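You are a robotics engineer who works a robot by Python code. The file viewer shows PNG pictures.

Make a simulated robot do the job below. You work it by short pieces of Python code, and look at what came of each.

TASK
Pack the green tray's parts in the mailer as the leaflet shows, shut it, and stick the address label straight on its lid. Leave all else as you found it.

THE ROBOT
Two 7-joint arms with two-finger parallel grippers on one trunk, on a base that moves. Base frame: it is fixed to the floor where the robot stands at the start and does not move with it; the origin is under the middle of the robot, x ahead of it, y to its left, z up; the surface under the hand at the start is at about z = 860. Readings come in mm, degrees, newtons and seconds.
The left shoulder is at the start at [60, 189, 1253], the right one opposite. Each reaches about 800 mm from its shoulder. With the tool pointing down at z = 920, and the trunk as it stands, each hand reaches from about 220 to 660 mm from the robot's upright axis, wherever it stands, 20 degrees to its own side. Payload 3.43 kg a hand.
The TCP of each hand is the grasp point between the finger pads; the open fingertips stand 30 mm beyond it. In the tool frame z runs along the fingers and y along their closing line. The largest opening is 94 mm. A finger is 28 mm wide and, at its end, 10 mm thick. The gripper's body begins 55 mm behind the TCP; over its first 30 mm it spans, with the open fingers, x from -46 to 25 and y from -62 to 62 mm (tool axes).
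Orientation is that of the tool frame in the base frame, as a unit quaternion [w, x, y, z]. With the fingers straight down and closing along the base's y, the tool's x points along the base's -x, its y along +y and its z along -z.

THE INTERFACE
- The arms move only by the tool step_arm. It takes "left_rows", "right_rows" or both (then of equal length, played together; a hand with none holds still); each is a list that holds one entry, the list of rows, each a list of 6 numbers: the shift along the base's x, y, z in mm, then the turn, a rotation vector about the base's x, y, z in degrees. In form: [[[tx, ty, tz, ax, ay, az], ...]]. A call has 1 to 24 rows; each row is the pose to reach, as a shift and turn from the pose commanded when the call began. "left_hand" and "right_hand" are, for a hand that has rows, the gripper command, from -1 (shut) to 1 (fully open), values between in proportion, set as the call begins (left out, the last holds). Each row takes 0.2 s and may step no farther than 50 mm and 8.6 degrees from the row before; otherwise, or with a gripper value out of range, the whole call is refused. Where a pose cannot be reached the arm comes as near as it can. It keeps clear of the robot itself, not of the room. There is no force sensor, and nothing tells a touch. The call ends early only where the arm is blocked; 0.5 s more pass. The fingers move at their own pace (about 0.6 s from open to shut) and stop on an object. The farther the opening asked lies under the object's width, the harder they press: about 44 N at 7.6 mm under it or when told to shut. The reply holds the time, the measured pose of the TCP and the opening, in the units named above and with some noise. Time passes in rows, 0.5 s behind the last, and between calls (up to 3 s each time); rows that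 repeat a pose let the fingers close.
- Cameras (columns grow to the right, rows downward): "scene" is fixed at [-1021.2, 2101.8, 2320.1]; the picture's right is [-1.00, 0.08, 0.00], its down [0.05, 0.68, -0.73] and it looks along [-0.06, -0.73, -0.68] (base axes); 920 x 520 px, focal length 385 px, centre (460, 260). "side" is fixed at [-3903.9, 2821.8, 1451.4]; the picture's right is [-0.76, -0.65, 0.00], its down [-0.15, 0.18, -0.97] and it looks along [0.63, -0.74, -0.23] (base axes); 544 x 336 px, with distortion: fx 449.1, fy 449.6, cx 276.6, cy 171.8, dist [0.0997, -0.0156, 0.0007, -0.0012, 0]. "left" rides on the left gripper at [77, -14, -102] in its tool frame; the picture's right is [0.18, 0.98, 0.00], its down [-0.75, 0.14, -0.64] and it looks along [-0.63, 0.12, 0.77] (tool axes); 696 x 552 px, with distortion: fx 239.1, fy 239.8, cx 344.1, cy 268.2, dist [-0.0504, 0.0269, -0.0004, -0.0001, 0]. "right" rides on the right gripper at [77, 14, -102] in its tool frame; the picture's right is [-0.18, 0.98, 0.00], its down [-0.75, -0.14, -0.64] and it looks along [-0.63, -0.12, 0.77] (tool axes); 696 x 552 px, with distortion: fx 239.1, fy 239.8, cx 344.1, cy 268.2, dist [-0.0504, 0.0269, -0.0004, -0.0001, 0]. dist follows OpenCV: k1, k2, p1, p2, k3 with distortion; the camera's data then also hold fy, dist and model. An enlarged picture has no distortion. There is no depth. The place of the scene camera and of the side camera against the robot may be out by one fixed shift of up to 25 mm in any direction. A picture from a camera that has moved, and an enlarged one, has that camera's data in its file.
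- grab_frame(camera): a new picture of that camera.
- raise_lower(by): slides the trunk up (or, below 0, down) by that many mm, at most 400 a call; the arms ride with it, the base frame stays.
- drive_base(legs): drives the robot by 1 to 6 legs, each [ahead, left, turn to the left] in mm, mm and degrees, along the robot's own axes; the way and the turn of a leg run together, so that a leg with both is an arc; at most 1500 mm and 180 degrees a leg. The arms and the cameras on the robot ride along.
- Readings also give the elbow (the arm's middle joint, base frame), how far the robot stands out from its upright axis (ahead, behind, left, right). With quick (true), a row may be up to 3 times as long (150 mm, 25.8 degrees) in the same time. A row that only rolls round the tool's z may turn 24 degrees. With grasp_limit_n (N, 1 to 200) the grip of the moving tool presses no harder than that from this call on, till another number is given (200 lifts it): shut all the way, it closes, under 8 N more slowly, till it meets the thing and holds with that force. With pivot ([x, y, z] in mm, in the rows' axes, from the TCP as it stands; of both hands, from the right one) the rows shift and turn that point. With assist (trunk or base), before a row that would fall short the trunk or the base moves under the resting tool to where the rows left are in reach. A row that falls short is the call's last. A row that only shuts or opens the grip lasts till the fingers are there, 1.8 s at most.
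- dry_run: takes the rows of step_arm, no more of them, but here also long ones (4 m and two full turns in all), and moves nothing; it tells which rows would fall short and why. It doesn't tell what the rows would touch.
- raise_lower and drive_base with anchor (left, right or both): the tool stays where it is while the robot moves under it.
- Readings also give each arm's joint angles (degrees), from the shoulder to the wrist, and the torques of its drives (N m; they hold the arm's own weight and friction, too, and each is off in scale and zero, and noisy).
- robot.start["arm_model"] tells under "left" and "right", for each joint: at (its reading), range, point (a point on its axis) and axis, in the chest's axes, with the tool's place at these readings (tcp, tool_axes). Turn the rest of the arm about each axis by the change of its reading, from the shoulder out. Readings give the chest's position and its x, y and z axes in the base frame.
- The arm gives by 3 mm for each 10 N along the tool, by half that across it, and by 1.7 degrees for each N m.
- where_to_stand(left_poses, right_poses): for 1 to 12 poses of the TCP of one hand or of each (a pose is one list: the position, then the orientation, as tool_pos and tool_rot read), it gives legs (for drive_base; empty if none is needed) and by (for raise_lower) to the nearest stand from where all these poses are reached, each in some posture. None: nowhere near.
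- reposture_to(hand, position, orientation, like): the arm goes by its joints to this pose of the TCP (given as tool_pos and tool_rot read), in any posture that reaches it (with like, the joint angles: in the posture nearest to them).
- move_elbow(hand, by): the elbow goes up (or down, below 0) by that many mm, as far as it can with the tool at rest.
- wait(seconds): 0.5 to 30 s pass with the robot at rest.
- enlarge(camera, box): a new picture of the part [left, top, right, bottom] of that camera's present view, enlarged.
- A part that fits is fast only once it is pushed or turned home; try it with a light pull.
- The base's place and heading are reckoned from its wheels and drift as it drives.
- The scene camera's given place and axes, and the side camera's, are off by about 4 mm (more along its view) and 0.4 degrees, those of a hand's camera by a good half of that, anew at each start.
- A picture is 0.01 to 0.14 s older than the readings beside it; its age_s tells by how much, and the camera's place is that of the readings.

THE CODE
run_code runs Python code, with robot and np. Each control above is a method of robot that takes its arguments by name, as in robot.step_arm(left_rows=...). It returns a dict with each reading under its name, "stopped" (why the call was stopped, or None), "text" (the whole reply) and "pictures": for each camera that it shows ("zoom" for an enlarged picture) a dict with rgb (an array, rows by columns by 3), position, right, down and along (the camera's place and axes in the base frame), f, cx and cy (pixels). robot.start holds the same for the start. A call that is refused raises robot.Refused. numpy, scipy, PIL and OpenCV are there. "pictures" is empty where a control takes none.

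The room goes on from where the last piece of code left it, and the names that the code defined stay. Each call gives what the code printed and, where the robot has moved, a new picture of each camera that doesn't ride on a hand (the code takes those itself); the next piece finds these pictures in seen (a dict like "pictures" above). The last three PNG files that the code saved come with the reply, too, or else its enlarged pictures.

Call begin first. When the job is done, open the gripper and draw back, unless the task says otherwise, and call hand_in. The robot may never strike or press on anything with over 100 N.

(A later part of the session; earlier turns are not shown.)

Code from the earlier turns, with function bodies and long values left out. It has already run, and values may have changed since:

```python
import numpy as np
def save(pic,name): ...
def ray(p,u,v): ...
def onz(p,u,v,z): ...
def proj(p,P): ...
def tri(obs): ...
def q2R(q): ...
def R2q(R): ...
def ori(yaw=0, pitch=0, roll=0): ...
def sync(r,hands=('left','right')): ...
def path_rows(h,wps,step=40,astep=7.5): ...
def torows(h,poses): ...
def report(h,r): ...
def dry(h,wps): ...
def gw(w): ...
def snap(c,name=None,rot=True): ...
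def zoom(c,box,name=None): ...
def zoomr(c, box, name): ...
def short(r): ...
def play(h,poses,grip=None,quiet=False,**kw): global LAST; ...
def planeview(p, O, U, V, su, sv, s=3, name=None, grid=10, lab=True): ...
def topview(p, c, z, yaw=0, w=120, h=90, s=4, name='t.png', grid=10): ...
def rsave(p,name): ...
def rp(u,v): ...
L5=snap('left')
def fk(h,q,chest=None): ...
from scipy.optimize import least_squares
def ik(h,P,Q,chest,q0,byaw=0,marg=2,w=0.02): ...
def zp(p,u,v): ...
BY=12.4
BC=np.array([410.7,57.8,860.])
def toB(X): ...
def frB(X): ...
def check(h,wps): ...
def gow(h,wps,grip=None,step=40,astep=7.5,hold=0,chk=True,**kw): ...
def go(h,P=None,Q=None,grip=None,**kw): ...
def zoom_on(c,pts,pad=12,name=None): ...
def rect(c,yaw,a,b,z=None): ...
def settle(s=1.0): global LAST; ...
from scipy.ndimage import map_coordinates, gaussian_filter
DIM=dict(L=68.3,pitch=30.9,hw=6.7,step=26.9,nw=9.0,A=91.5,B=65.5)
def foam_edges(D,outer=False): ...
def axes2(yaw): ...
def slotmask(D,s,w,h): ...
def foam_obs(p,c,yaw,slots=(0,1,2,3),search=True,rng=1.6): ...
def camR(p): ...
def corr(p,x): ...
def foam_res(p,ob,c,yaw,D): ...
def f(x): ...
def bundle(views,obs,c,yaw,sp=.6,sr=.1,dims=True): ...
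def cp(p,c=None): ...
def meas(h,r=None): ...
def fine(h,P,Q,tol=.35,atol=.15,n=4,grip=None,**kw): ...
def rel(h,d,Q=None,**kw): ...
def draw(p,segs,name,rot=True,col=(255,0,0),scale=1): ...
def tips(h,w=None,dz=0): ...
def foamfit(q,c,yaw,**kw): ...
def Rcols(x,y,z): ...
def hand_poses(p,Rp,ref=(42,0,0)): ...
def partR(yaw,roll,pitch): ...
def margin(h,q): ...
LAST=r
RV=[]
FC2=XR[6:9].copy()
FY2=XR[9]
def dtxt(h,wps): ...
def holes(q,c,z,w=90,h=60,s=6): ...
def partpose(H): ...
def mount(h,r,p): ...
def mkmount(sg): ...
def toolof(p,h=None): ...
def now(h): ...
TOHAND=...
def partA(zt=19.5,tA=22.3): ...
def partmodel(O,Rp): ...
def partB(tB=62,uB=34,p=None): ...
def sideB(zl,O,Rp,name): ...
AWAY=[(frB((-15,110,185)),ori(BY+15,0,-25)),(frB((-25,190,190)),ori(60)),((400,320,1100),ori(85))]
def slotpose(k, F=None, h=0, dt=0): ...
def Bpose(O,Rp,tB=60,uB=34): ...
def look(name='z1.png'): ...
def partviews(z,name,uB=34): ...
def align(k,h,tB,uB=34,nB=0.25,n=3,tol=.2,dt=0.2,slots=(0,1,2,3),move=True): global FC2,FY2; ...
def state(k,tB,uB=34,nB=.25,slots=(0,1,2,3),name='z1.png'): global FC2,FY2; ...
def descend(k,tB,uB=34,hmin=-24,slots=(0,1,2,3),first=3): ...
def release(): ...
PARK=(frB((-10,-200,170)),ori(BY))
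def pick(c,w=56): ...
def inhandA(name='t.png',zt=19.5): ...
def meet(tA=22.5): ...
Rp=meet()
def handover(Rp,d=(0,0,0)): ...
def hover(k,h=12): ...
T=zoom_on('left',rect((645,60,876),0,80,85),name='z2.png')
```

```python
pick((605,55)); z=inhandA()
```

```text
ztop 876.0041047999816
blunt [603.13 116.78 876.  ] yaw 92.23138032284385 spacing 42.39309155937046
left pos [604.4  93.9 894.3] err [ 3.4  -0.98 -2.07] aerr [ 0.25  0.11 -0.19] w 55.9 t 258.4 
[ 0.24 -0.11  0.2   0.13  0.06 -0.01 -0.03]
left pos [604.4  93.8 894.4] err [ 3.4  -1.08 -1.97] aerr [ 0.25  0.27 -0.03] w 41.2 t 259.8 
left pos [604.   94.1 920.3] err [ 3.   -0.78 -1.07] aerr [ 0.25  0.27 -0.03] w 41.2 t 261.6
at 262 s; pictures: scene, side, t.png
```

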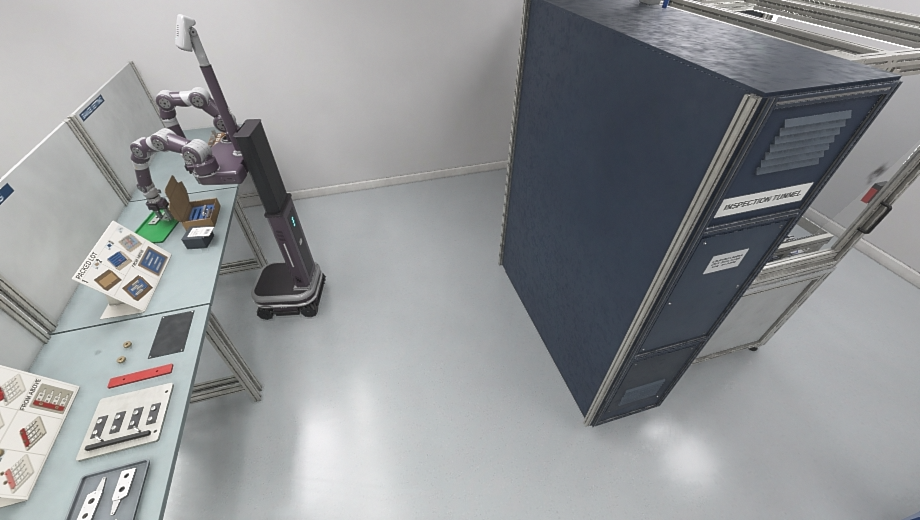

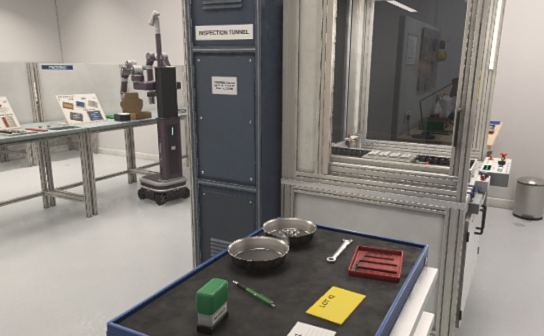

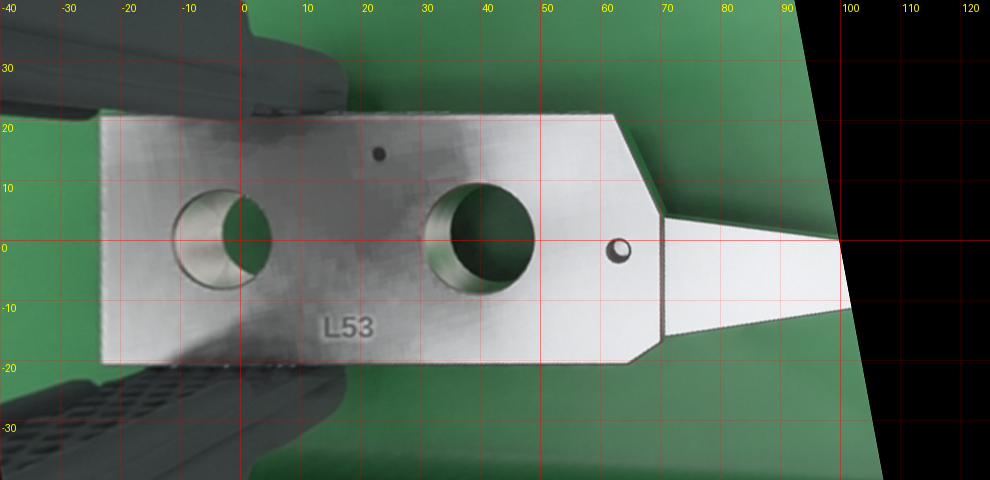

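```python
P,R=toolof(L5,'left'); q=cp(L5,'left')
for uv in [(178,165),(550,192),(200,222),(547,256),(97,3),(683,3),(130,80),(620,90),(188,209),(568,218)]:
    o,d=ray(q,*rp(*uv)); o=R.inv().apply(o-P); d=R.inv().apply(d); print(uv,o+d*(25-o[0])/d[0])
gow('left',[((606,100,990),ori(92)),((612,220,1010),ori(90))]+TOHAND,step=30,astep=6,hold=2); settle(.5)
Rp=meet(23)
```

```text
(178, 165) [ 25.    43.56 -76.45]
(550, 192) [ 25.   -44.51 -77.96]
(200, 222) [ 25.    46.92 -58.33]
(547, 256) [ 25.   -53.91 -61.16]
(97, 3) [  25.     40.74 -101.71]
(683, 3) [  25.    -43.17 -101.18]
(130, 80) [ 25.    43.49 -92.91]
(620, 90) [ 25.   -43.88 -94.14]
(188, 209) [ 25.    48.59 -62.89]
(568, 218) [ 25.   -51.57 -72.47]
left pos [ 421.1   47.5 1011.6] err [ 2.87  0.66 -1.08] aerr [ 0.03 -0.06  0.06] w 41.2 t 271.0 
right pos [ 400.6  -35.6 1049.7] err [ 0.8  -0.91 -1.28] aerr [ 0.09 -0.05  0.21] w 36.3 t 274.5 
right pos [ 392.6   -0.8 1017.5] err [ 1.22 -0.15  0.65] aerr [ 0.09 -0.05  0.21] w 36.3 t 277.0 
[61.64 33.7  -0.51]
at 278 s; pictures: scene, side, z1.png, z2.png
```

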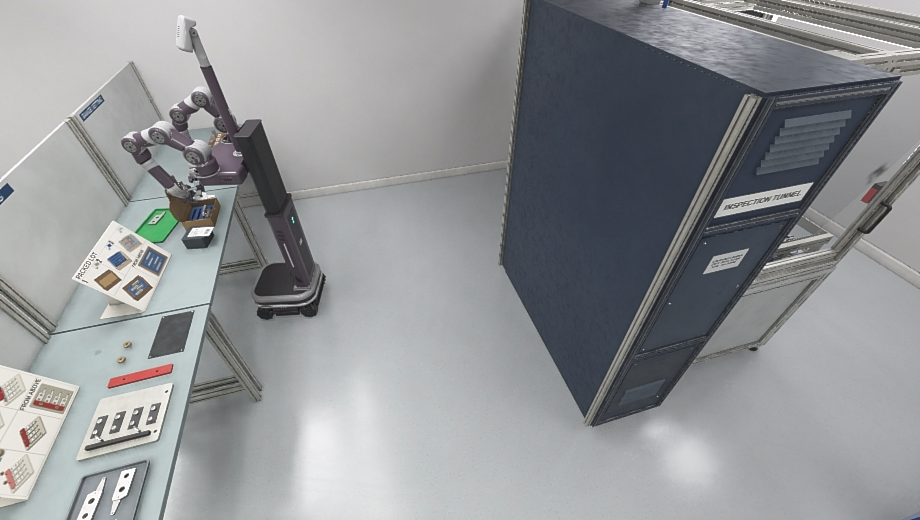

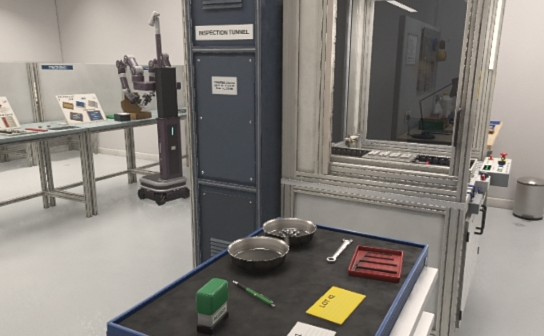

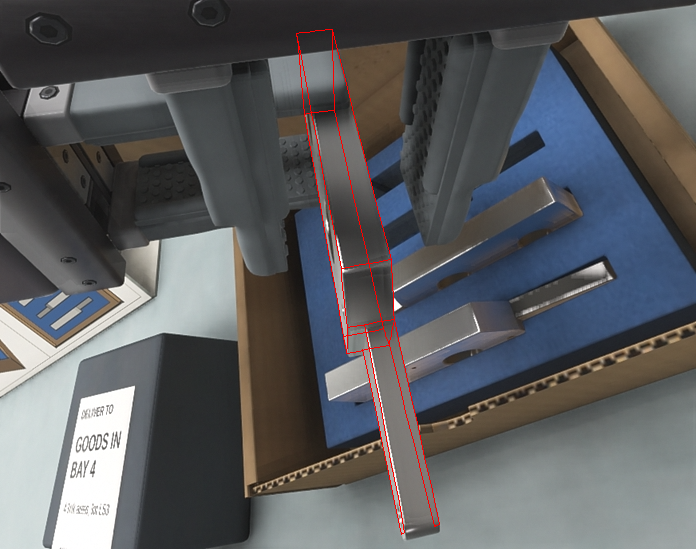

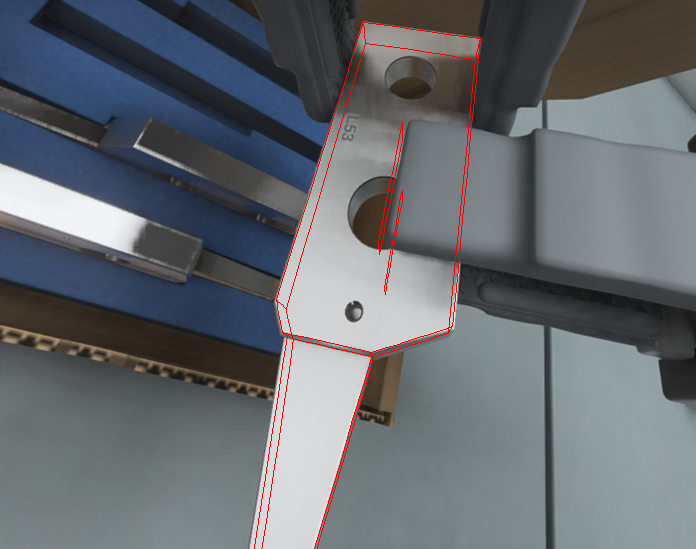

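```python
handover(Rp,(0,0.7,-0.5)); hover(2)
```

```text
right pos [ 391.7   -0.9 1017.3] err [0.14 0.58 0.31] aerr [ 0.13 -0.05  0.22] w 11.2 t 279.6 
left pos [ 402.9  320.5 1098.5] err [ 2.9  0.5 -1.5] aerr [ 0.08  0.08 -0.11] w 62.0 t 286.3 
right pos [428.5  71.4 996.3] err [ 1.18  0.46 -1.14] aerr [-0.18  0.14  0.15] w 11.2 t 293.4 
right pos [430.5  70.7 958.7] err [ 3.18 -0.24 -0.74] aerr [-0.18  0.14  0.15] w 11.2 t 294.7 
foam 72 [412.83  60.59 893.91  12.68] med res 0.07129341505330444
at 296 s; pictures: scene, side, t2.png, z1.png, t.png
```

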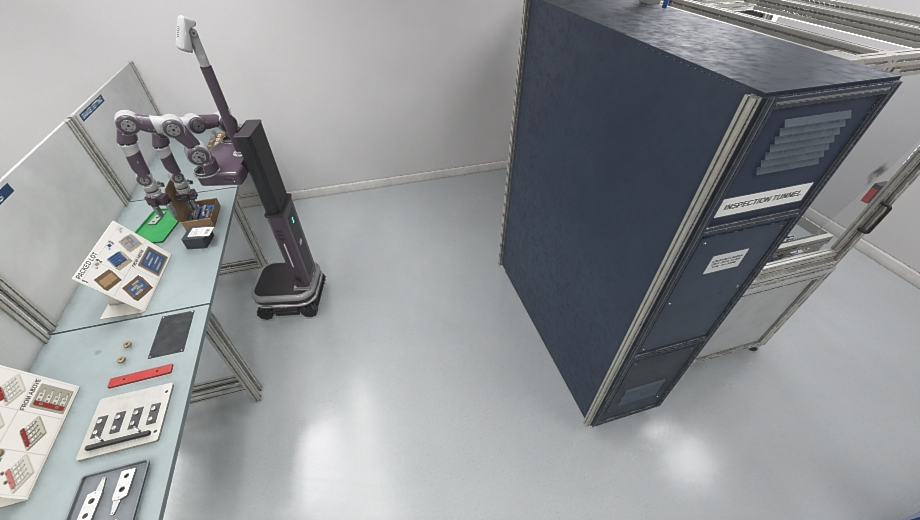

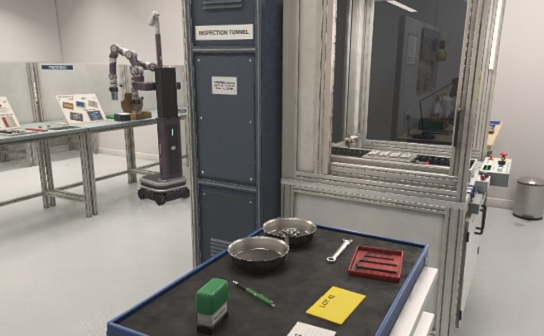

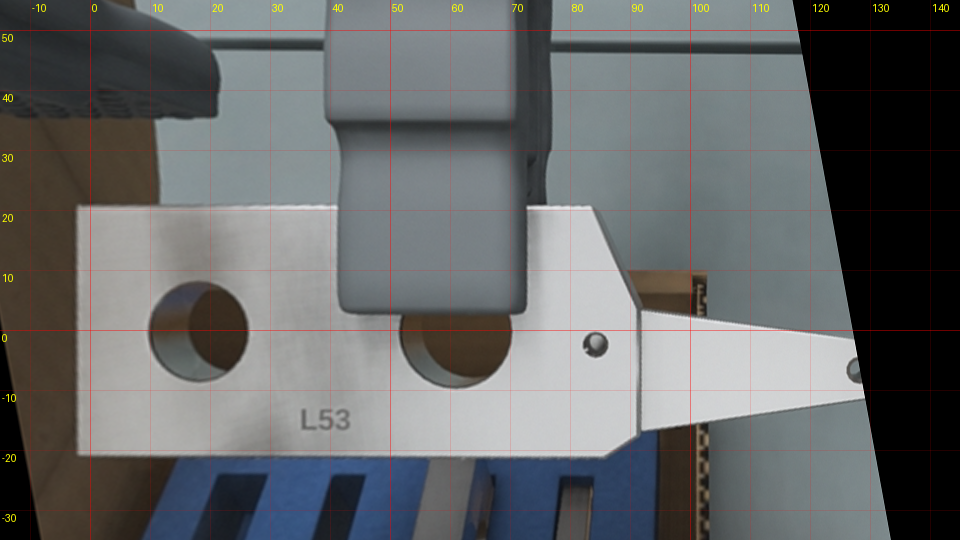

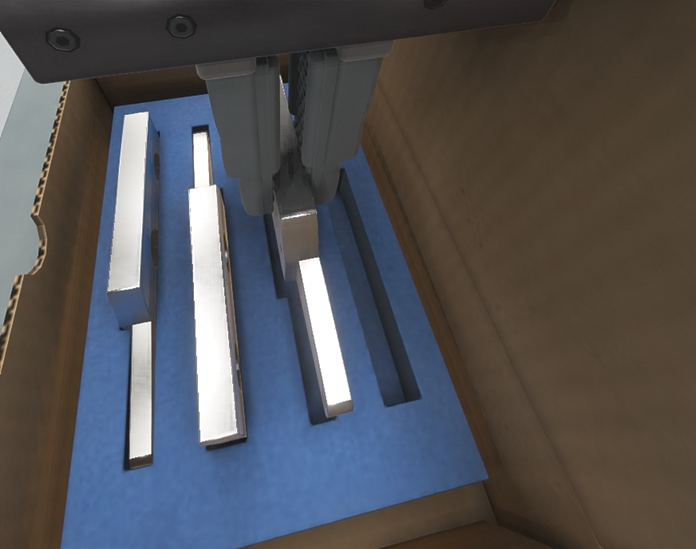

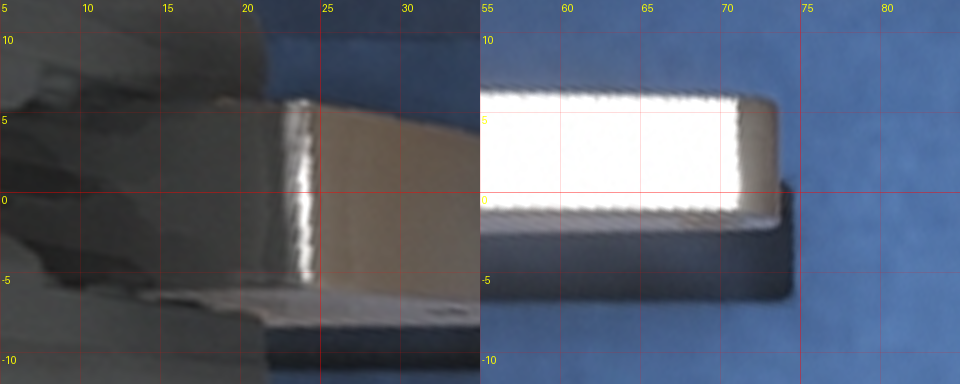

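```python
_fe=foam_edges if '_fe' not in globals() else _fe
_fo=foam_obs if '_fo' not in globals() else _fo
def foam_edges(D,outer=False):
    A,B=D['A'],D['B']; return _fe(D)+[(0,A,-B,B,-1),(0,-A,-B,B,1),(1,B,-A,A,-1),(1,-B,-A,A,1)]
def outer_obs(p,c,yaw,rng=2.5):
    s=5;w,h=105,85
    im=topview(p,c,c[2],yaw,w,h,s,name=None).astype(np.float32); g=gaussian_filter(im[...,2],1.0); blue=gaussian_filter(im[...,2]-im[...,0],1.0)
    U,V=axes2(yaw); out=[]
    for ei in range(24,28):
        ax,val,lo,hi,sg=foam_edges(DIM)[ei]
        for t in np.arange(lo+3,hi-3,3.0):
            n=np.arange(-rng,rng+.01,.1); a,b=(val+n,t+0*n) if ax==0 else (t+0*n,val+n); co=[(h-b)*s-.5,(a+w)*s-.5]
            v=map_coordinates(g,co,order=1); bl=map_coordinates(blue,co,order=1); gr=np.gradient(v)*sg; k=gr.argmax()
            ins,outs=(bl[-1],bl[0]) if sg>0 else (bl[0],bl[-1])
            if k<3 or k>len(n)-4 or gr[k]<2 or ins<30 or outs>-6: continue
            sl=slice(max(0,k-4),k+5); wgt=np.clip(gr[sl]-gr[k]*.4,0,None); o=(n[sl]*wgt).sum()/wgt.sum()
            a,b=(val+o,t) if ax==0 else (t,val+o); X=np.array(c)+a*U+b*V-p['position']
            out.append([ei,X@p['right'],X@p['down'],X@p['along']])
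    return np.array(out).reshape(-1,4)
DIM.update(A=90.8,B=65.0)
for z_ in (RV[0],RV[5],RV[6]):
    q=cp(z_); o,_=_fo(q,FC2,FY2); F=least_squares(lambda y:foam_res(q,o,y[:3],y[3],DIM),np.r_[FC2,FY2],loss='cauchy',f_scale=.15).x
    oo=outer_obs(q,F[:3],F[3]); r=foam_res(q,oo,F[:3],F[3],DIM); print([(int((oo[:,0]==i).sum()),round(float(np.median(r[oo[:,0]==i])),2) if (oo[:,0]==i).any() else None) for i in range(24,28)])
```

```text
[(42, -0.24), (38, 0.23), (41, 0.23), (59, 0.04)]
[(37, 0.01), (37, 0.41), (42, 0.26), (59, 0.15)]
[(40, 0.04), (23, 0.32), (53, 0.2), (59, 0.16)]
at 296 s; pictures: none, as the robot has not moved
```

```python
DIM.update(A=90.6,B=65.05)
def foam_obs(p,c,yaw,slots=(0,1,2,3),search=True,rng=1.6):
    o,d=_fo(p,c,yaw,slots,search,rng); U,V=axes2(yaw)
    return np.vstack([o.reshape(-1,4),outer_obs(p,np.array(c)+d[0]*U+d[1]*V,yaw,rng=3.5)]),d
z=align(2,4,60.3,32.3,nB=0.1,slots=(2,3),tol=.3)
e=descend(2,60.3,32.3,slots=(3,))
```

```text
foam 195 [412.85  60.58 894.02  12.75] med res 0.04710144406996619
  err t,u,n [ 0.31 -9.81  2.6 ] ang [ 0.27  0.08 -0.08]
foam 176 [414.25  58.67 893.53  12.69] med res 0.027128623611382352
  err t,u,n [-0.3  -0.2  -1.11] ang [-0.24  0.1   0.28]
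foam 184 [412.73  59.92 892.22  12.63] med res 0.039888152213599426
  err t,u,n [-0.08 -0.05  0.61] ang [ 0.06 -0.4  -0.24]
foam 186 [413.28  59.56 893.02  12.66] med res 0.031075162459288208
  err t,u,n [-0.1   0.1   0.49] ang [ 0.14  0.1  -0.27]
  part t,h,n [ 0.3   3.89 -0.34] foam [413.28  59.57 893.02  12.66] 177 tq [-0.7, -14.42, -6.71, -0.78, 0.05, 0.06]
  part t,h,n [0.19 1.05 0.41] foam [412.53  59.61 893.17  12.7 ] 175 tq [-0.57, -14.74, -6.77, -0.6, 0.04, 0.09]
  part t,h,n [-0.02 -2.05  0.6 ] foam [414.16  58.56 894.52  12.71] 176 tq [-0.59, -14.32, -6.65, -0.86, 0.03, 0.08]
  part t,h,n [ 0.15 -4.98 -0.08] foam [414.63  58.44 893.64  12.76] 153 tq [-0.58, -14.71, -6.84, -0.65, 0.06, 0.08]
  part t,h,n [ 0.11 -7.97  0.16] foam [413.67  58.89 891.93  12.63] 154 tq [-0.46, -14.79, -6.74, -0.7, 0.08, 0.07]
  part t,h,n [  0.24 -11.29  -0.46] foam [412.86  59.68 892.92  12.77] 143 tq [-0.99, -14.9, -6.49, -0.41, 0.03, 0.01]
  part t,h,n [ -0.13 -14.06  -0.11] foam [413.1   59.56 893.4   12.67] 151 tq [-0.4, -14.7, -6.63, -0.69, 0.06, 0.05]
  part t,h,n [ -0.24 -17.26   0.06] foam [413.18  59.58 893.35  12.63] 148 tq [-0.6, -14.82, -6.76, -0.39, 0.06, 0.06]
  part t,h,n [ -0.25 -18.47   0.15] foam [413.85  58.37 892.16  12.69] 146 tq [-0.66, -14.71, -6.68, -0.45, 0.06, 0.04]
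  part t,h,n [  0.73 -20.15   0.16] foam [412.68  58.83 892.22  12.54] 118 tq [-0.59, -13.74, -6.65, -0.69, -0.03, 0.23]
  part t,h,n [  0.21 -20.32   0.25] foam [412.67  58.84 892.13  12.56] 147 tq [-0.97, -13.71, -6.22, -0.18, 0.14, 0.05]
  part t,h,n [  0.09 -20.43   0.32] foam [412.51  60.16 894.05  12.59] 134 tq [-0.81, -11.99, -5.08, 0.18, 0.08, 0.35]
stop [-0.11  2.43  1.63  0.96  0.03  0.29 -0.09]
at 309 s; pictures: scene, side, z1.png
```

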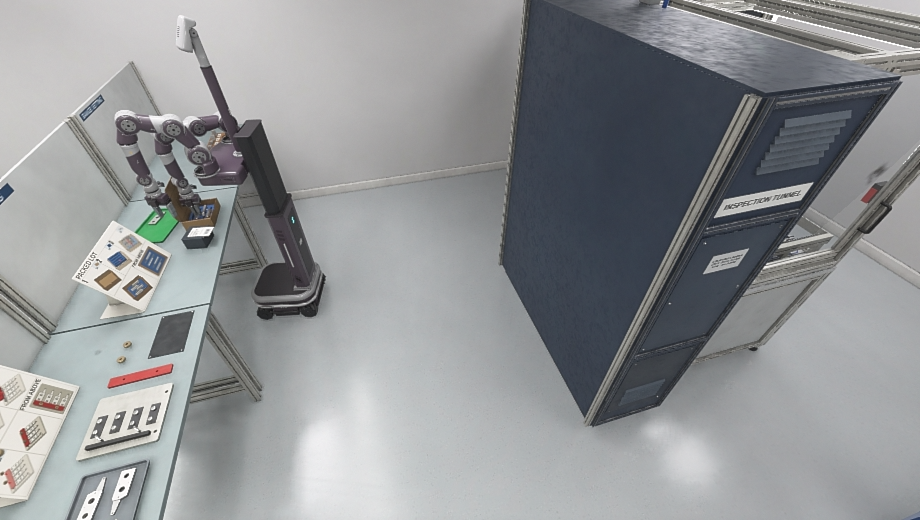

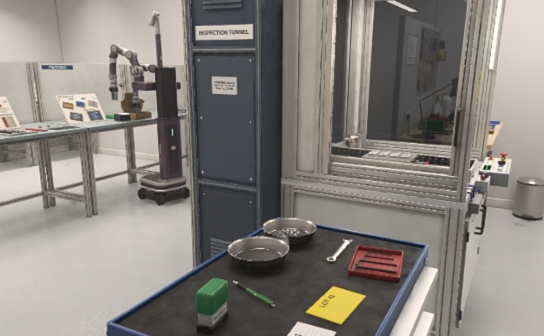

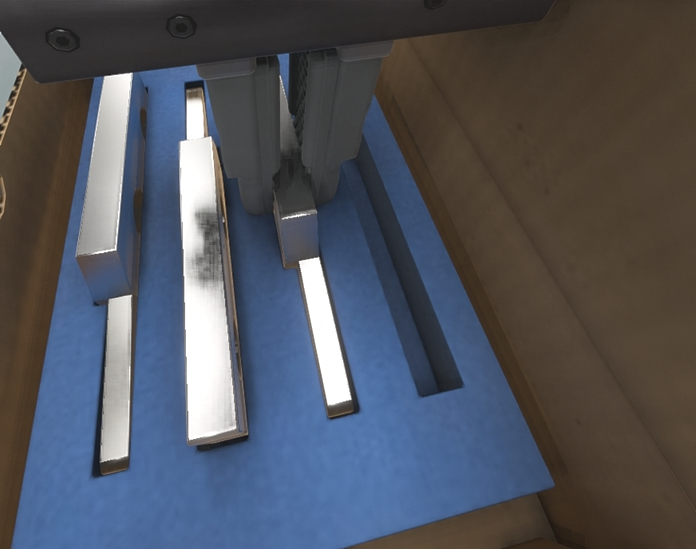

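```python
z=release()
gow('right',[(frB((-25,0,150)),ori(BY+90)),(frB((-25,-60,165)),ori(60)),PARK])
rel('right',[0,0,0],grip=gw(36),hold=1)
gow('left',[((480,330,1120),ori(90)),((600,310,1080),ori(90)),((660,220,1000),ori(90)),((686,100,975),ori(88)),((688,96,936),ori(88))],grip=gw(62),step=30,hold=1); settle()
T=zoom_on('left',rect((685,60,876),0,80,45),name='z2.png')
O,t,yw=partpose(holes(cp(T),(688,55),877.2,h=35)); print(toolof(T)[0],LAST['left_elbow'],LAST['chest position'],LAST['left_joint angles'])
zoom('scene',[110,130,230,250],'z3.png')
```

```text
right pos [427.6  69.9 922.1] err [ 1.97 -0.78 -1.09] aerr [-0.22  0.06  0.28] w 17.5 t 310.3 
right pos [ 425.8   70.9 1002.8] err [0.17 0.22 0.61] aerr [-0.22  0.06  0.28] w 17.5 t 312.8 
right pos [ 443.9 -139.6 1030.4] err [0.02 0.08 0.4 ] aerr [0.32 0.26 0.23] w 17.5 t 316.8 
right pos [ 444.5 -140.7 1030.1] err [ 0.62 -1.02  0.1 ] aerr [0.2  0.25 0.12] w 36.3 t 317.6 
left pos [689.8  95.7 934.9] err [ 1.8 -0.3 -1.1] aerr [0.   0.16 0.06] w 62.0 t 322.4 
blunt [693.5  117.23 877.2 ] yaw 86.41650978136774 spacing 42.251148698797884
[692.15  97.55 935.85] [481.7, 137.3, 1316.7] [117.7, -0.6, 1361.4] [-10.0, 86.9, 10.2, 39.8, 0.2, 43.0, 98.1]
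at 323 s; pictures: scene, side, z1.png, z2.png, z3.png
```

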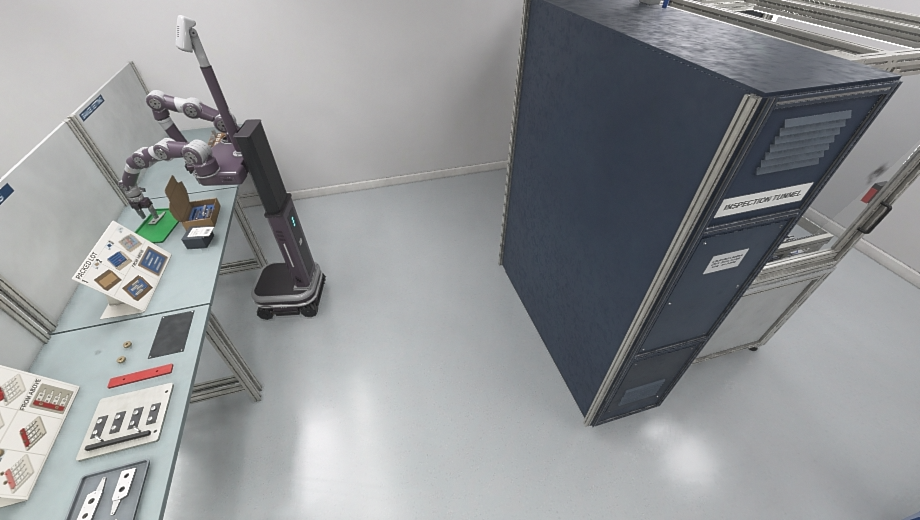

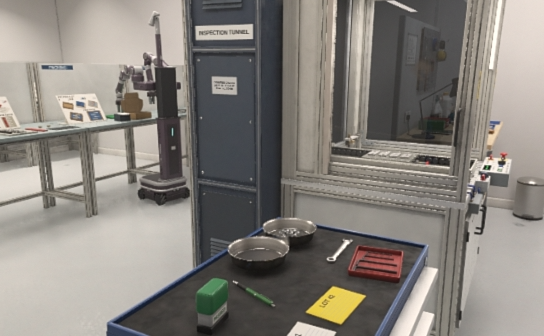

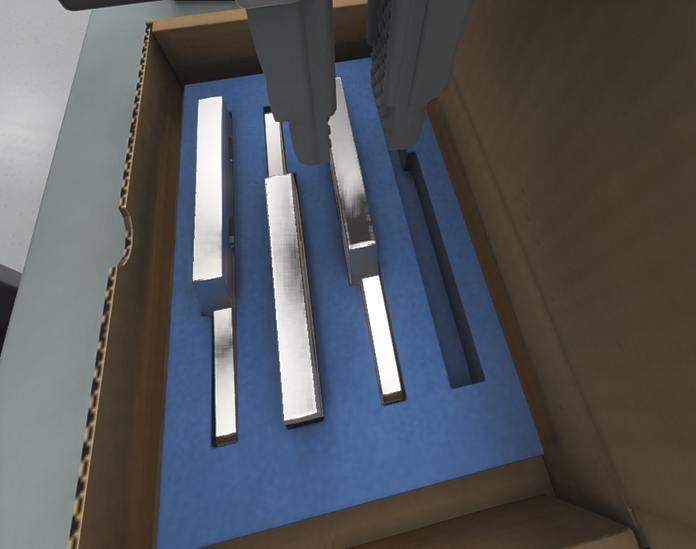

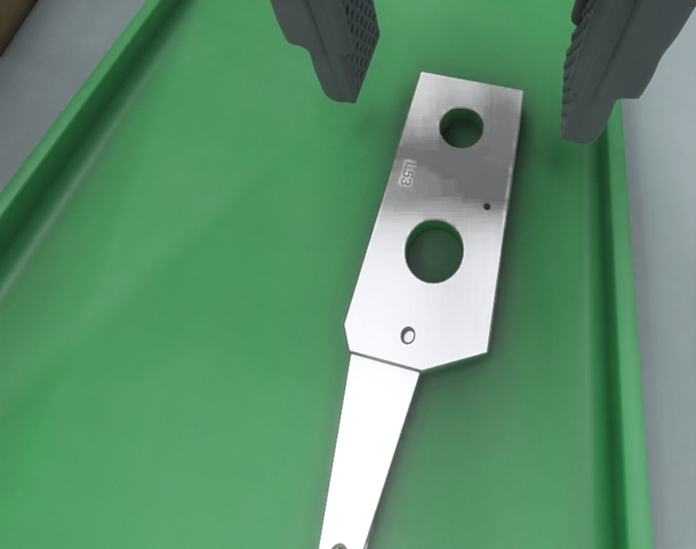

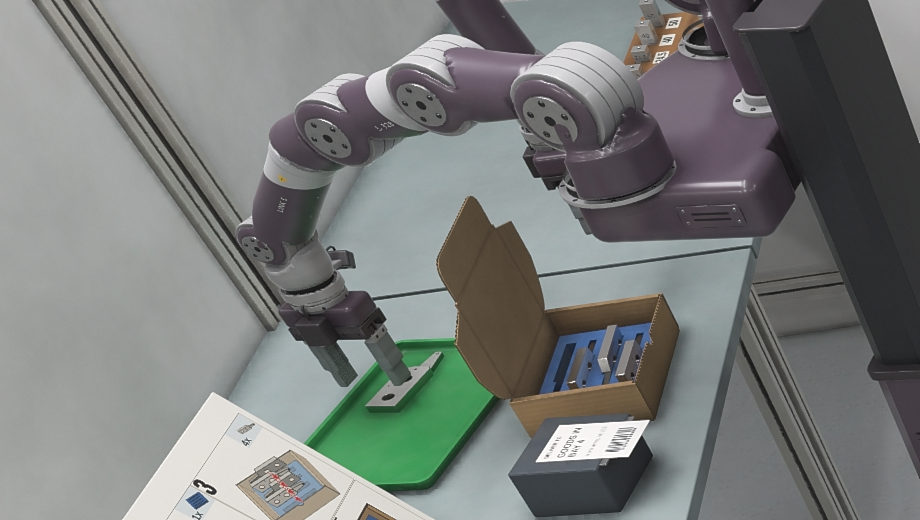

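```python
print(dtxt('left',[((691,95,895),ori(86.4))]))
pick((690,55),w=53); z=inhandA()
```

```text
every row is in reach
ztop 876.7318476598888
blunt [693.42 117.43 876.73] yaw 86.46441192083633 spacing 42.39759551835542
left pos [691.5  93.8 894.2] err [ 3.61  0.18 -1.98] aerr [-0.07 -0.12 -0.19] w 52.9 t 326.6 
[-0.11  0.15  0.15 -0.04 -0.01  0.02  0.02]
left pos [690.5  94.9 895.4] err [ 2.61  1.28 -0.78] aerr [-0.06  0.2  -0.12] w 41.1 t 328.8 
left pos [688.9  93.9 921. ] err [ 1.01  0.28 -0.18] aerr [-0.06  0.2   0.05] w 41.1 t 330.2
at 330 s; pictures: scene, side, t.png
```

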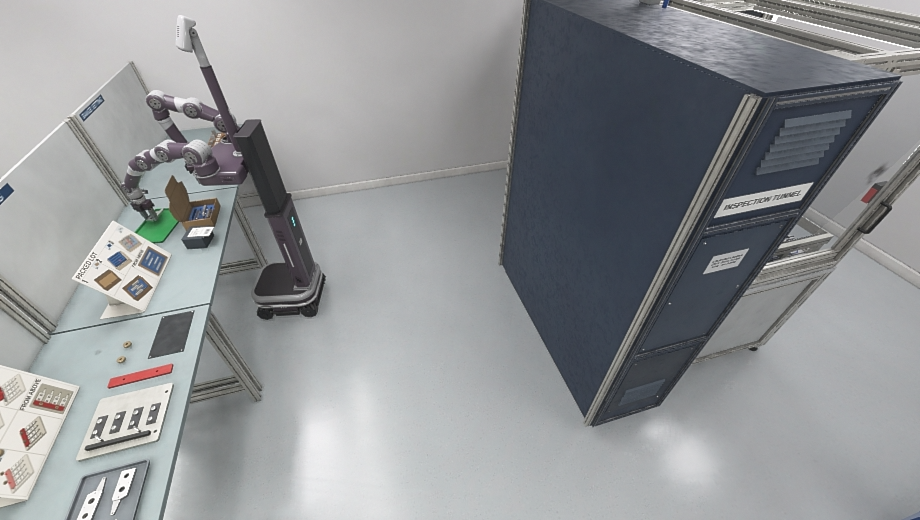

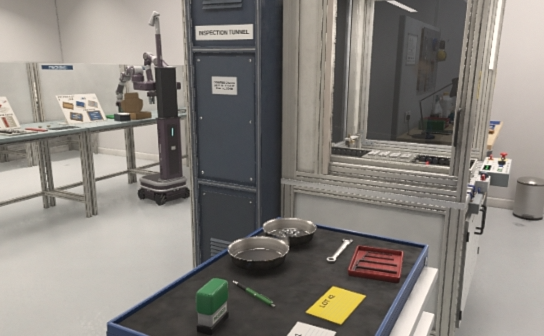

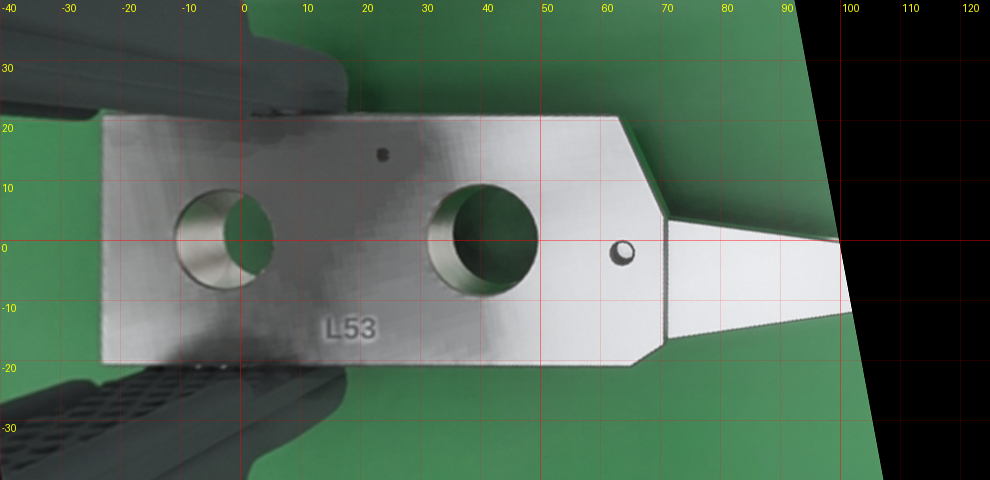

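```python
gow('left',[((686,100,975),ori(88)),((660,220,1000),ori(90))]+TOHAND,step=30,astep=6,hold=2); settle(.5)
Rp=meet(23)
```

```text
left pos [ 421.9   47.9 1010.8] err [ 3.67  1.06 -1.88] aerr [-0.19  0.04 -0.25] w 41.1 t 340.1 
right pos [ 400.5  -35.5 1050.1] err [ 0.5  -0.98 -0.22] aerr [0.07 0.14 0.38] w 36.3 t 343.6 
right pos [ 392.9   -1.2 1015.8] err [1.53 0.21 0.44] aerr [0.07 0.14 0.38] w 36.3 t 346.2 
[61.32 32.67 -0.58]
at 347 s; pictures: scene, side, z1.png, z2.png
```

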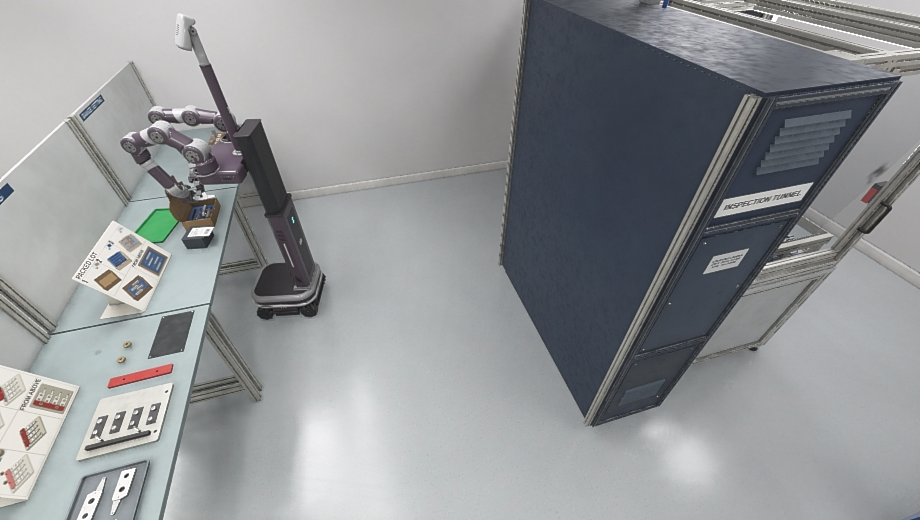

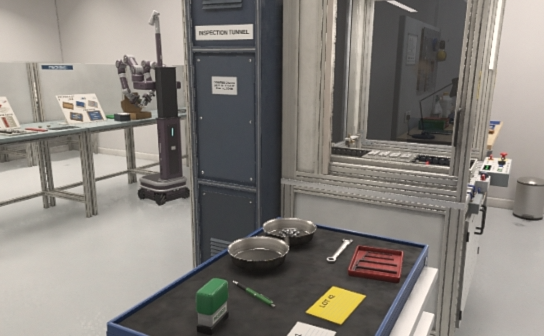

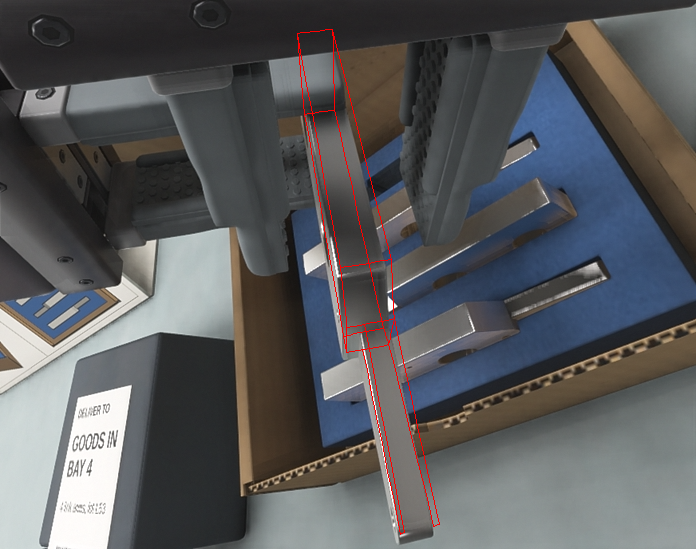

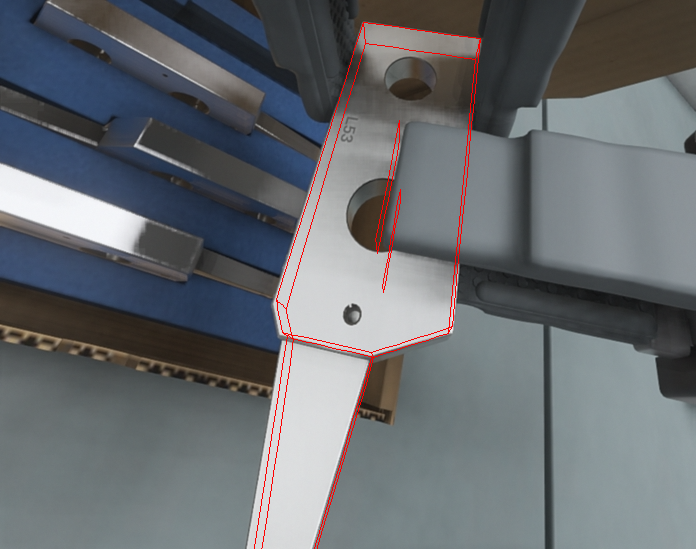

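```python
handover(Rp,(0,2.5,1.2))
gow('right',[(frB((-15,-90,165)),ori(BY)),(frB((10,-250,170)),ori(BY+90,15))],step=30,astep=6)
# left: shut, fingertips in front of the lid's upper left part
Ql=ori(BY+30)
gow('left',[(frB((-10,190,240)),ori(60)),(frB((30,70,228)),Ql)],grip=-1,step=30,hold=1); settle(.5)
z=zoom_on('right',[frB(x) for x in [(-90,-110,0),(-90,110,60),(200,-110,0),(200,0,280),(0,-100,280)]],name='z1.png')
zoom('scene',[120,140,230,250],'z3.png')
```

```text
right pos [ 392.5   -2.6 1018.8] err [ 0.92 -0.3   0.82] aerr [0.18 0.15 0.37] w 11.3 t 348.8 
left pos [ 403.1  319.8 1098.2] err [ 3.1 -0.2 -1.8] aerr [0.08 0.08 0.22] w 62.2 t 355.0 
right pos [ 475.7 -184.4 1030.2] err [ 1.55 -0.18  0.2 ] aerr [-0.3   0.13  0.07] w 11.3 t 360.6 
left pos [ 427.4  132.7 1087.1] err [ 2.43  0.09 -0.9 ] aerr [-0.19  0.17  0.05] w 0.0 t 363.7
at 364 s; pictures: scene, side, t2.png, z1.png, z3.png
```

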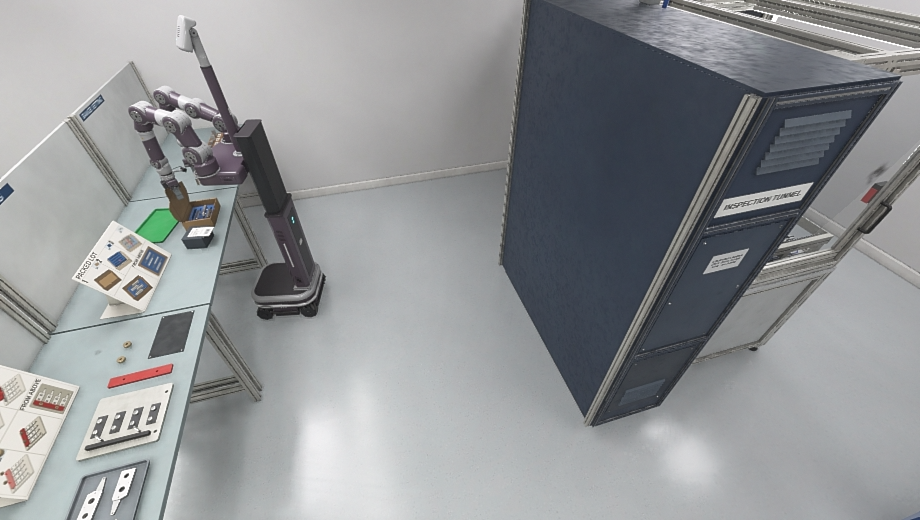

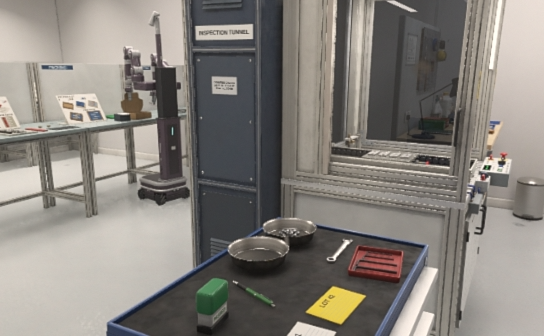

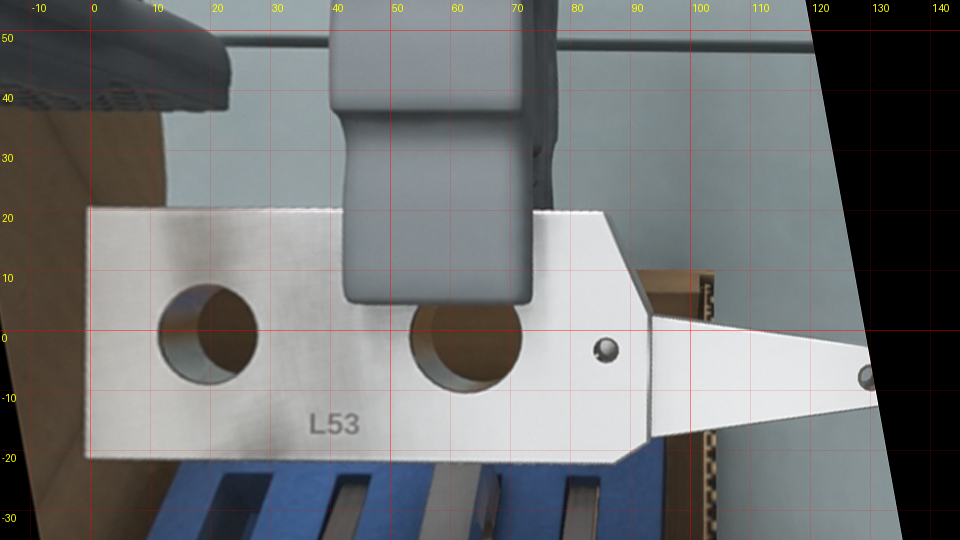

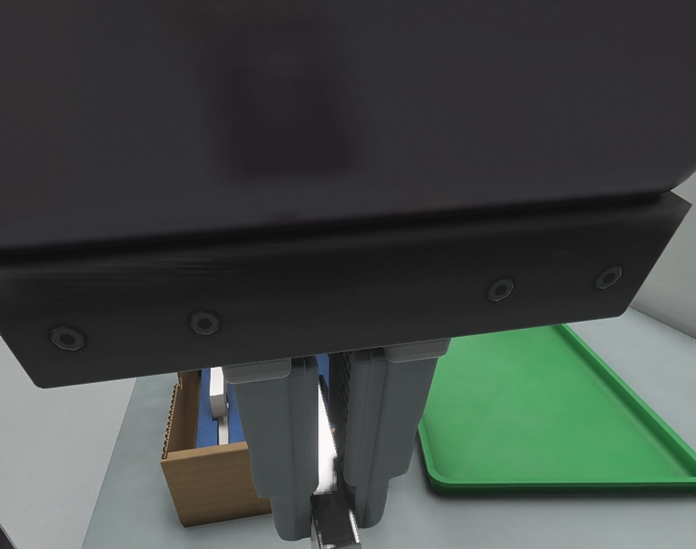

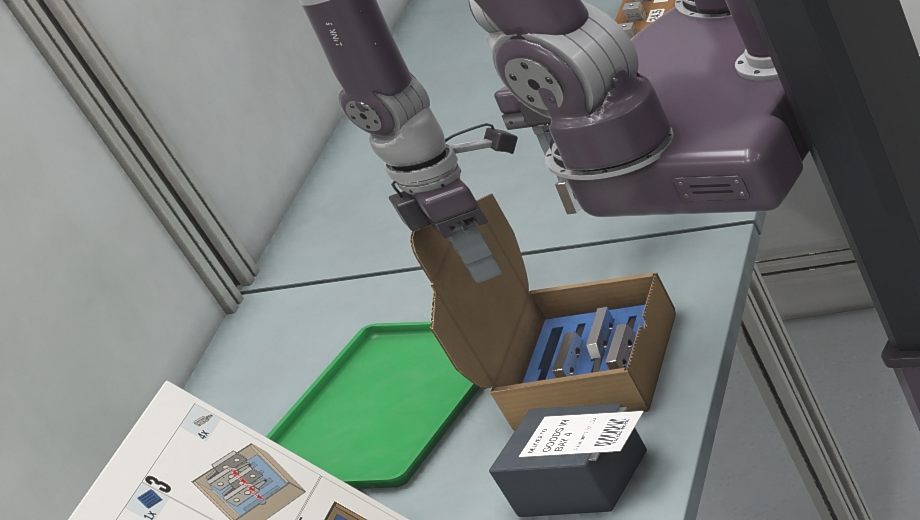

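```python
def lidpt(th,r=133,y=70,off=17): 
    a=np.radians(th); return frB((77+r*np.sin(a)-off,y,65+r*np.cos(a)+30))
gow('left',[(lidpt(th),Ql) for th in range(0,41,5)],step=8,hold=2)
a=zoom('scene',[120,140,230,250],'z1.png')
gow('left',[(lidpt(th)+[0,0,5],Ql) for th in range(35,-16,-10)],step=12,hold=2); settle(1)
b=zoom('scene',[120,140,230,250],'z2.png')
L=snap('left'); rsave(L,'l.png')
```

```text
left pos [ 541.4  157.3 1055.8] err [ 3.63 -0.11 -1.08] aerr [-0.23  0.28 -0.05] w 0.0 t 368.7 
left pos [ 424.2  130.6 1086.4] err [ 3.55 -1.06 -2.07] aerr [-0.19  0.17 -0.05] w 0.0 t 371.8
at 373 s; pictures: scene, side, z1.png, z2.png, l.png
```

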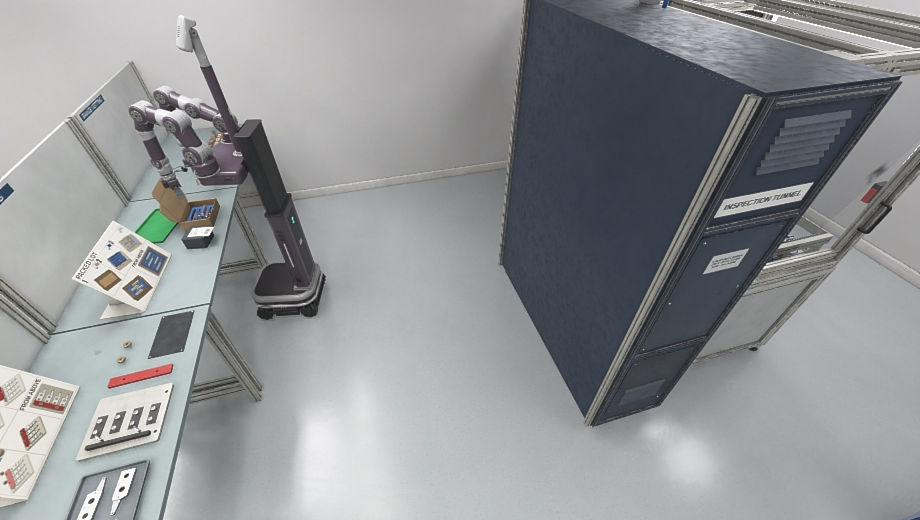

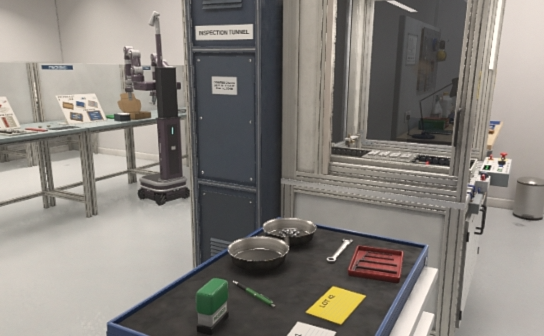

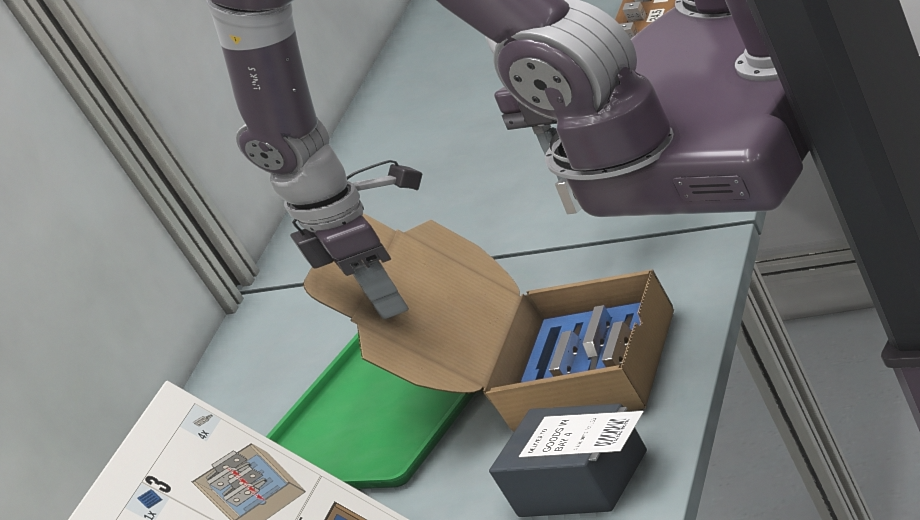

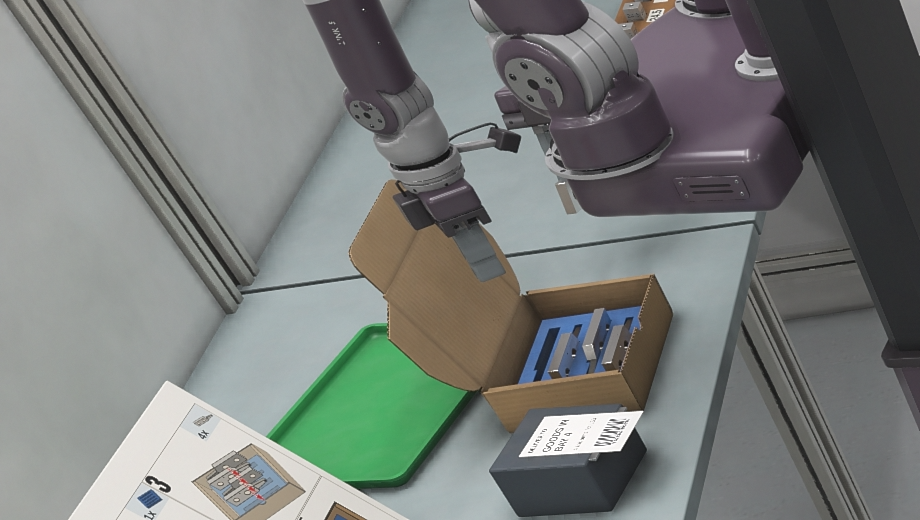

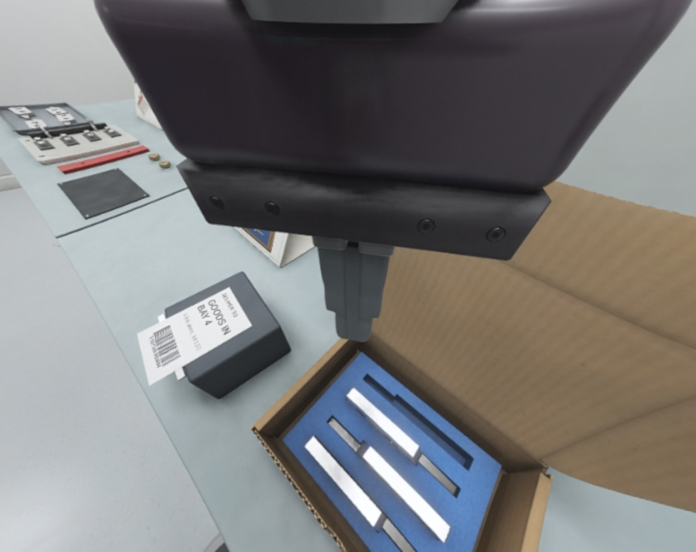

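```python
go('left',frB((-10,70,200)),ori(BY+10,0),grip=1); settle()
z=zoom_on('left',rect(FC2+[0,0,30],FY2,130,100),name='z1.png'); q=cp(z)
topview(q,BC,925,BY,w=130,h=105,s=4,name='t.png')
F=foamfit(q,FC2+[4,0,0],FY2-2,slots=(3,),search=False,rng=3); 
topview(q,FC2,894,FY2,w=130,h=105,s=4,name='t2.png')
```

```text
left pos [ 389.2  124.7 1059.8] err [ 3.3   0.68 -0.2 ] aerr [ 0.    0.   -0.25] w 93.9 t 373.8 
foam 194 [416.7   62.66 895.84  11.67] med res 0.08709555452902862
at 375 s; pictures: scene, side, z1.png, t.png, t2.png
```

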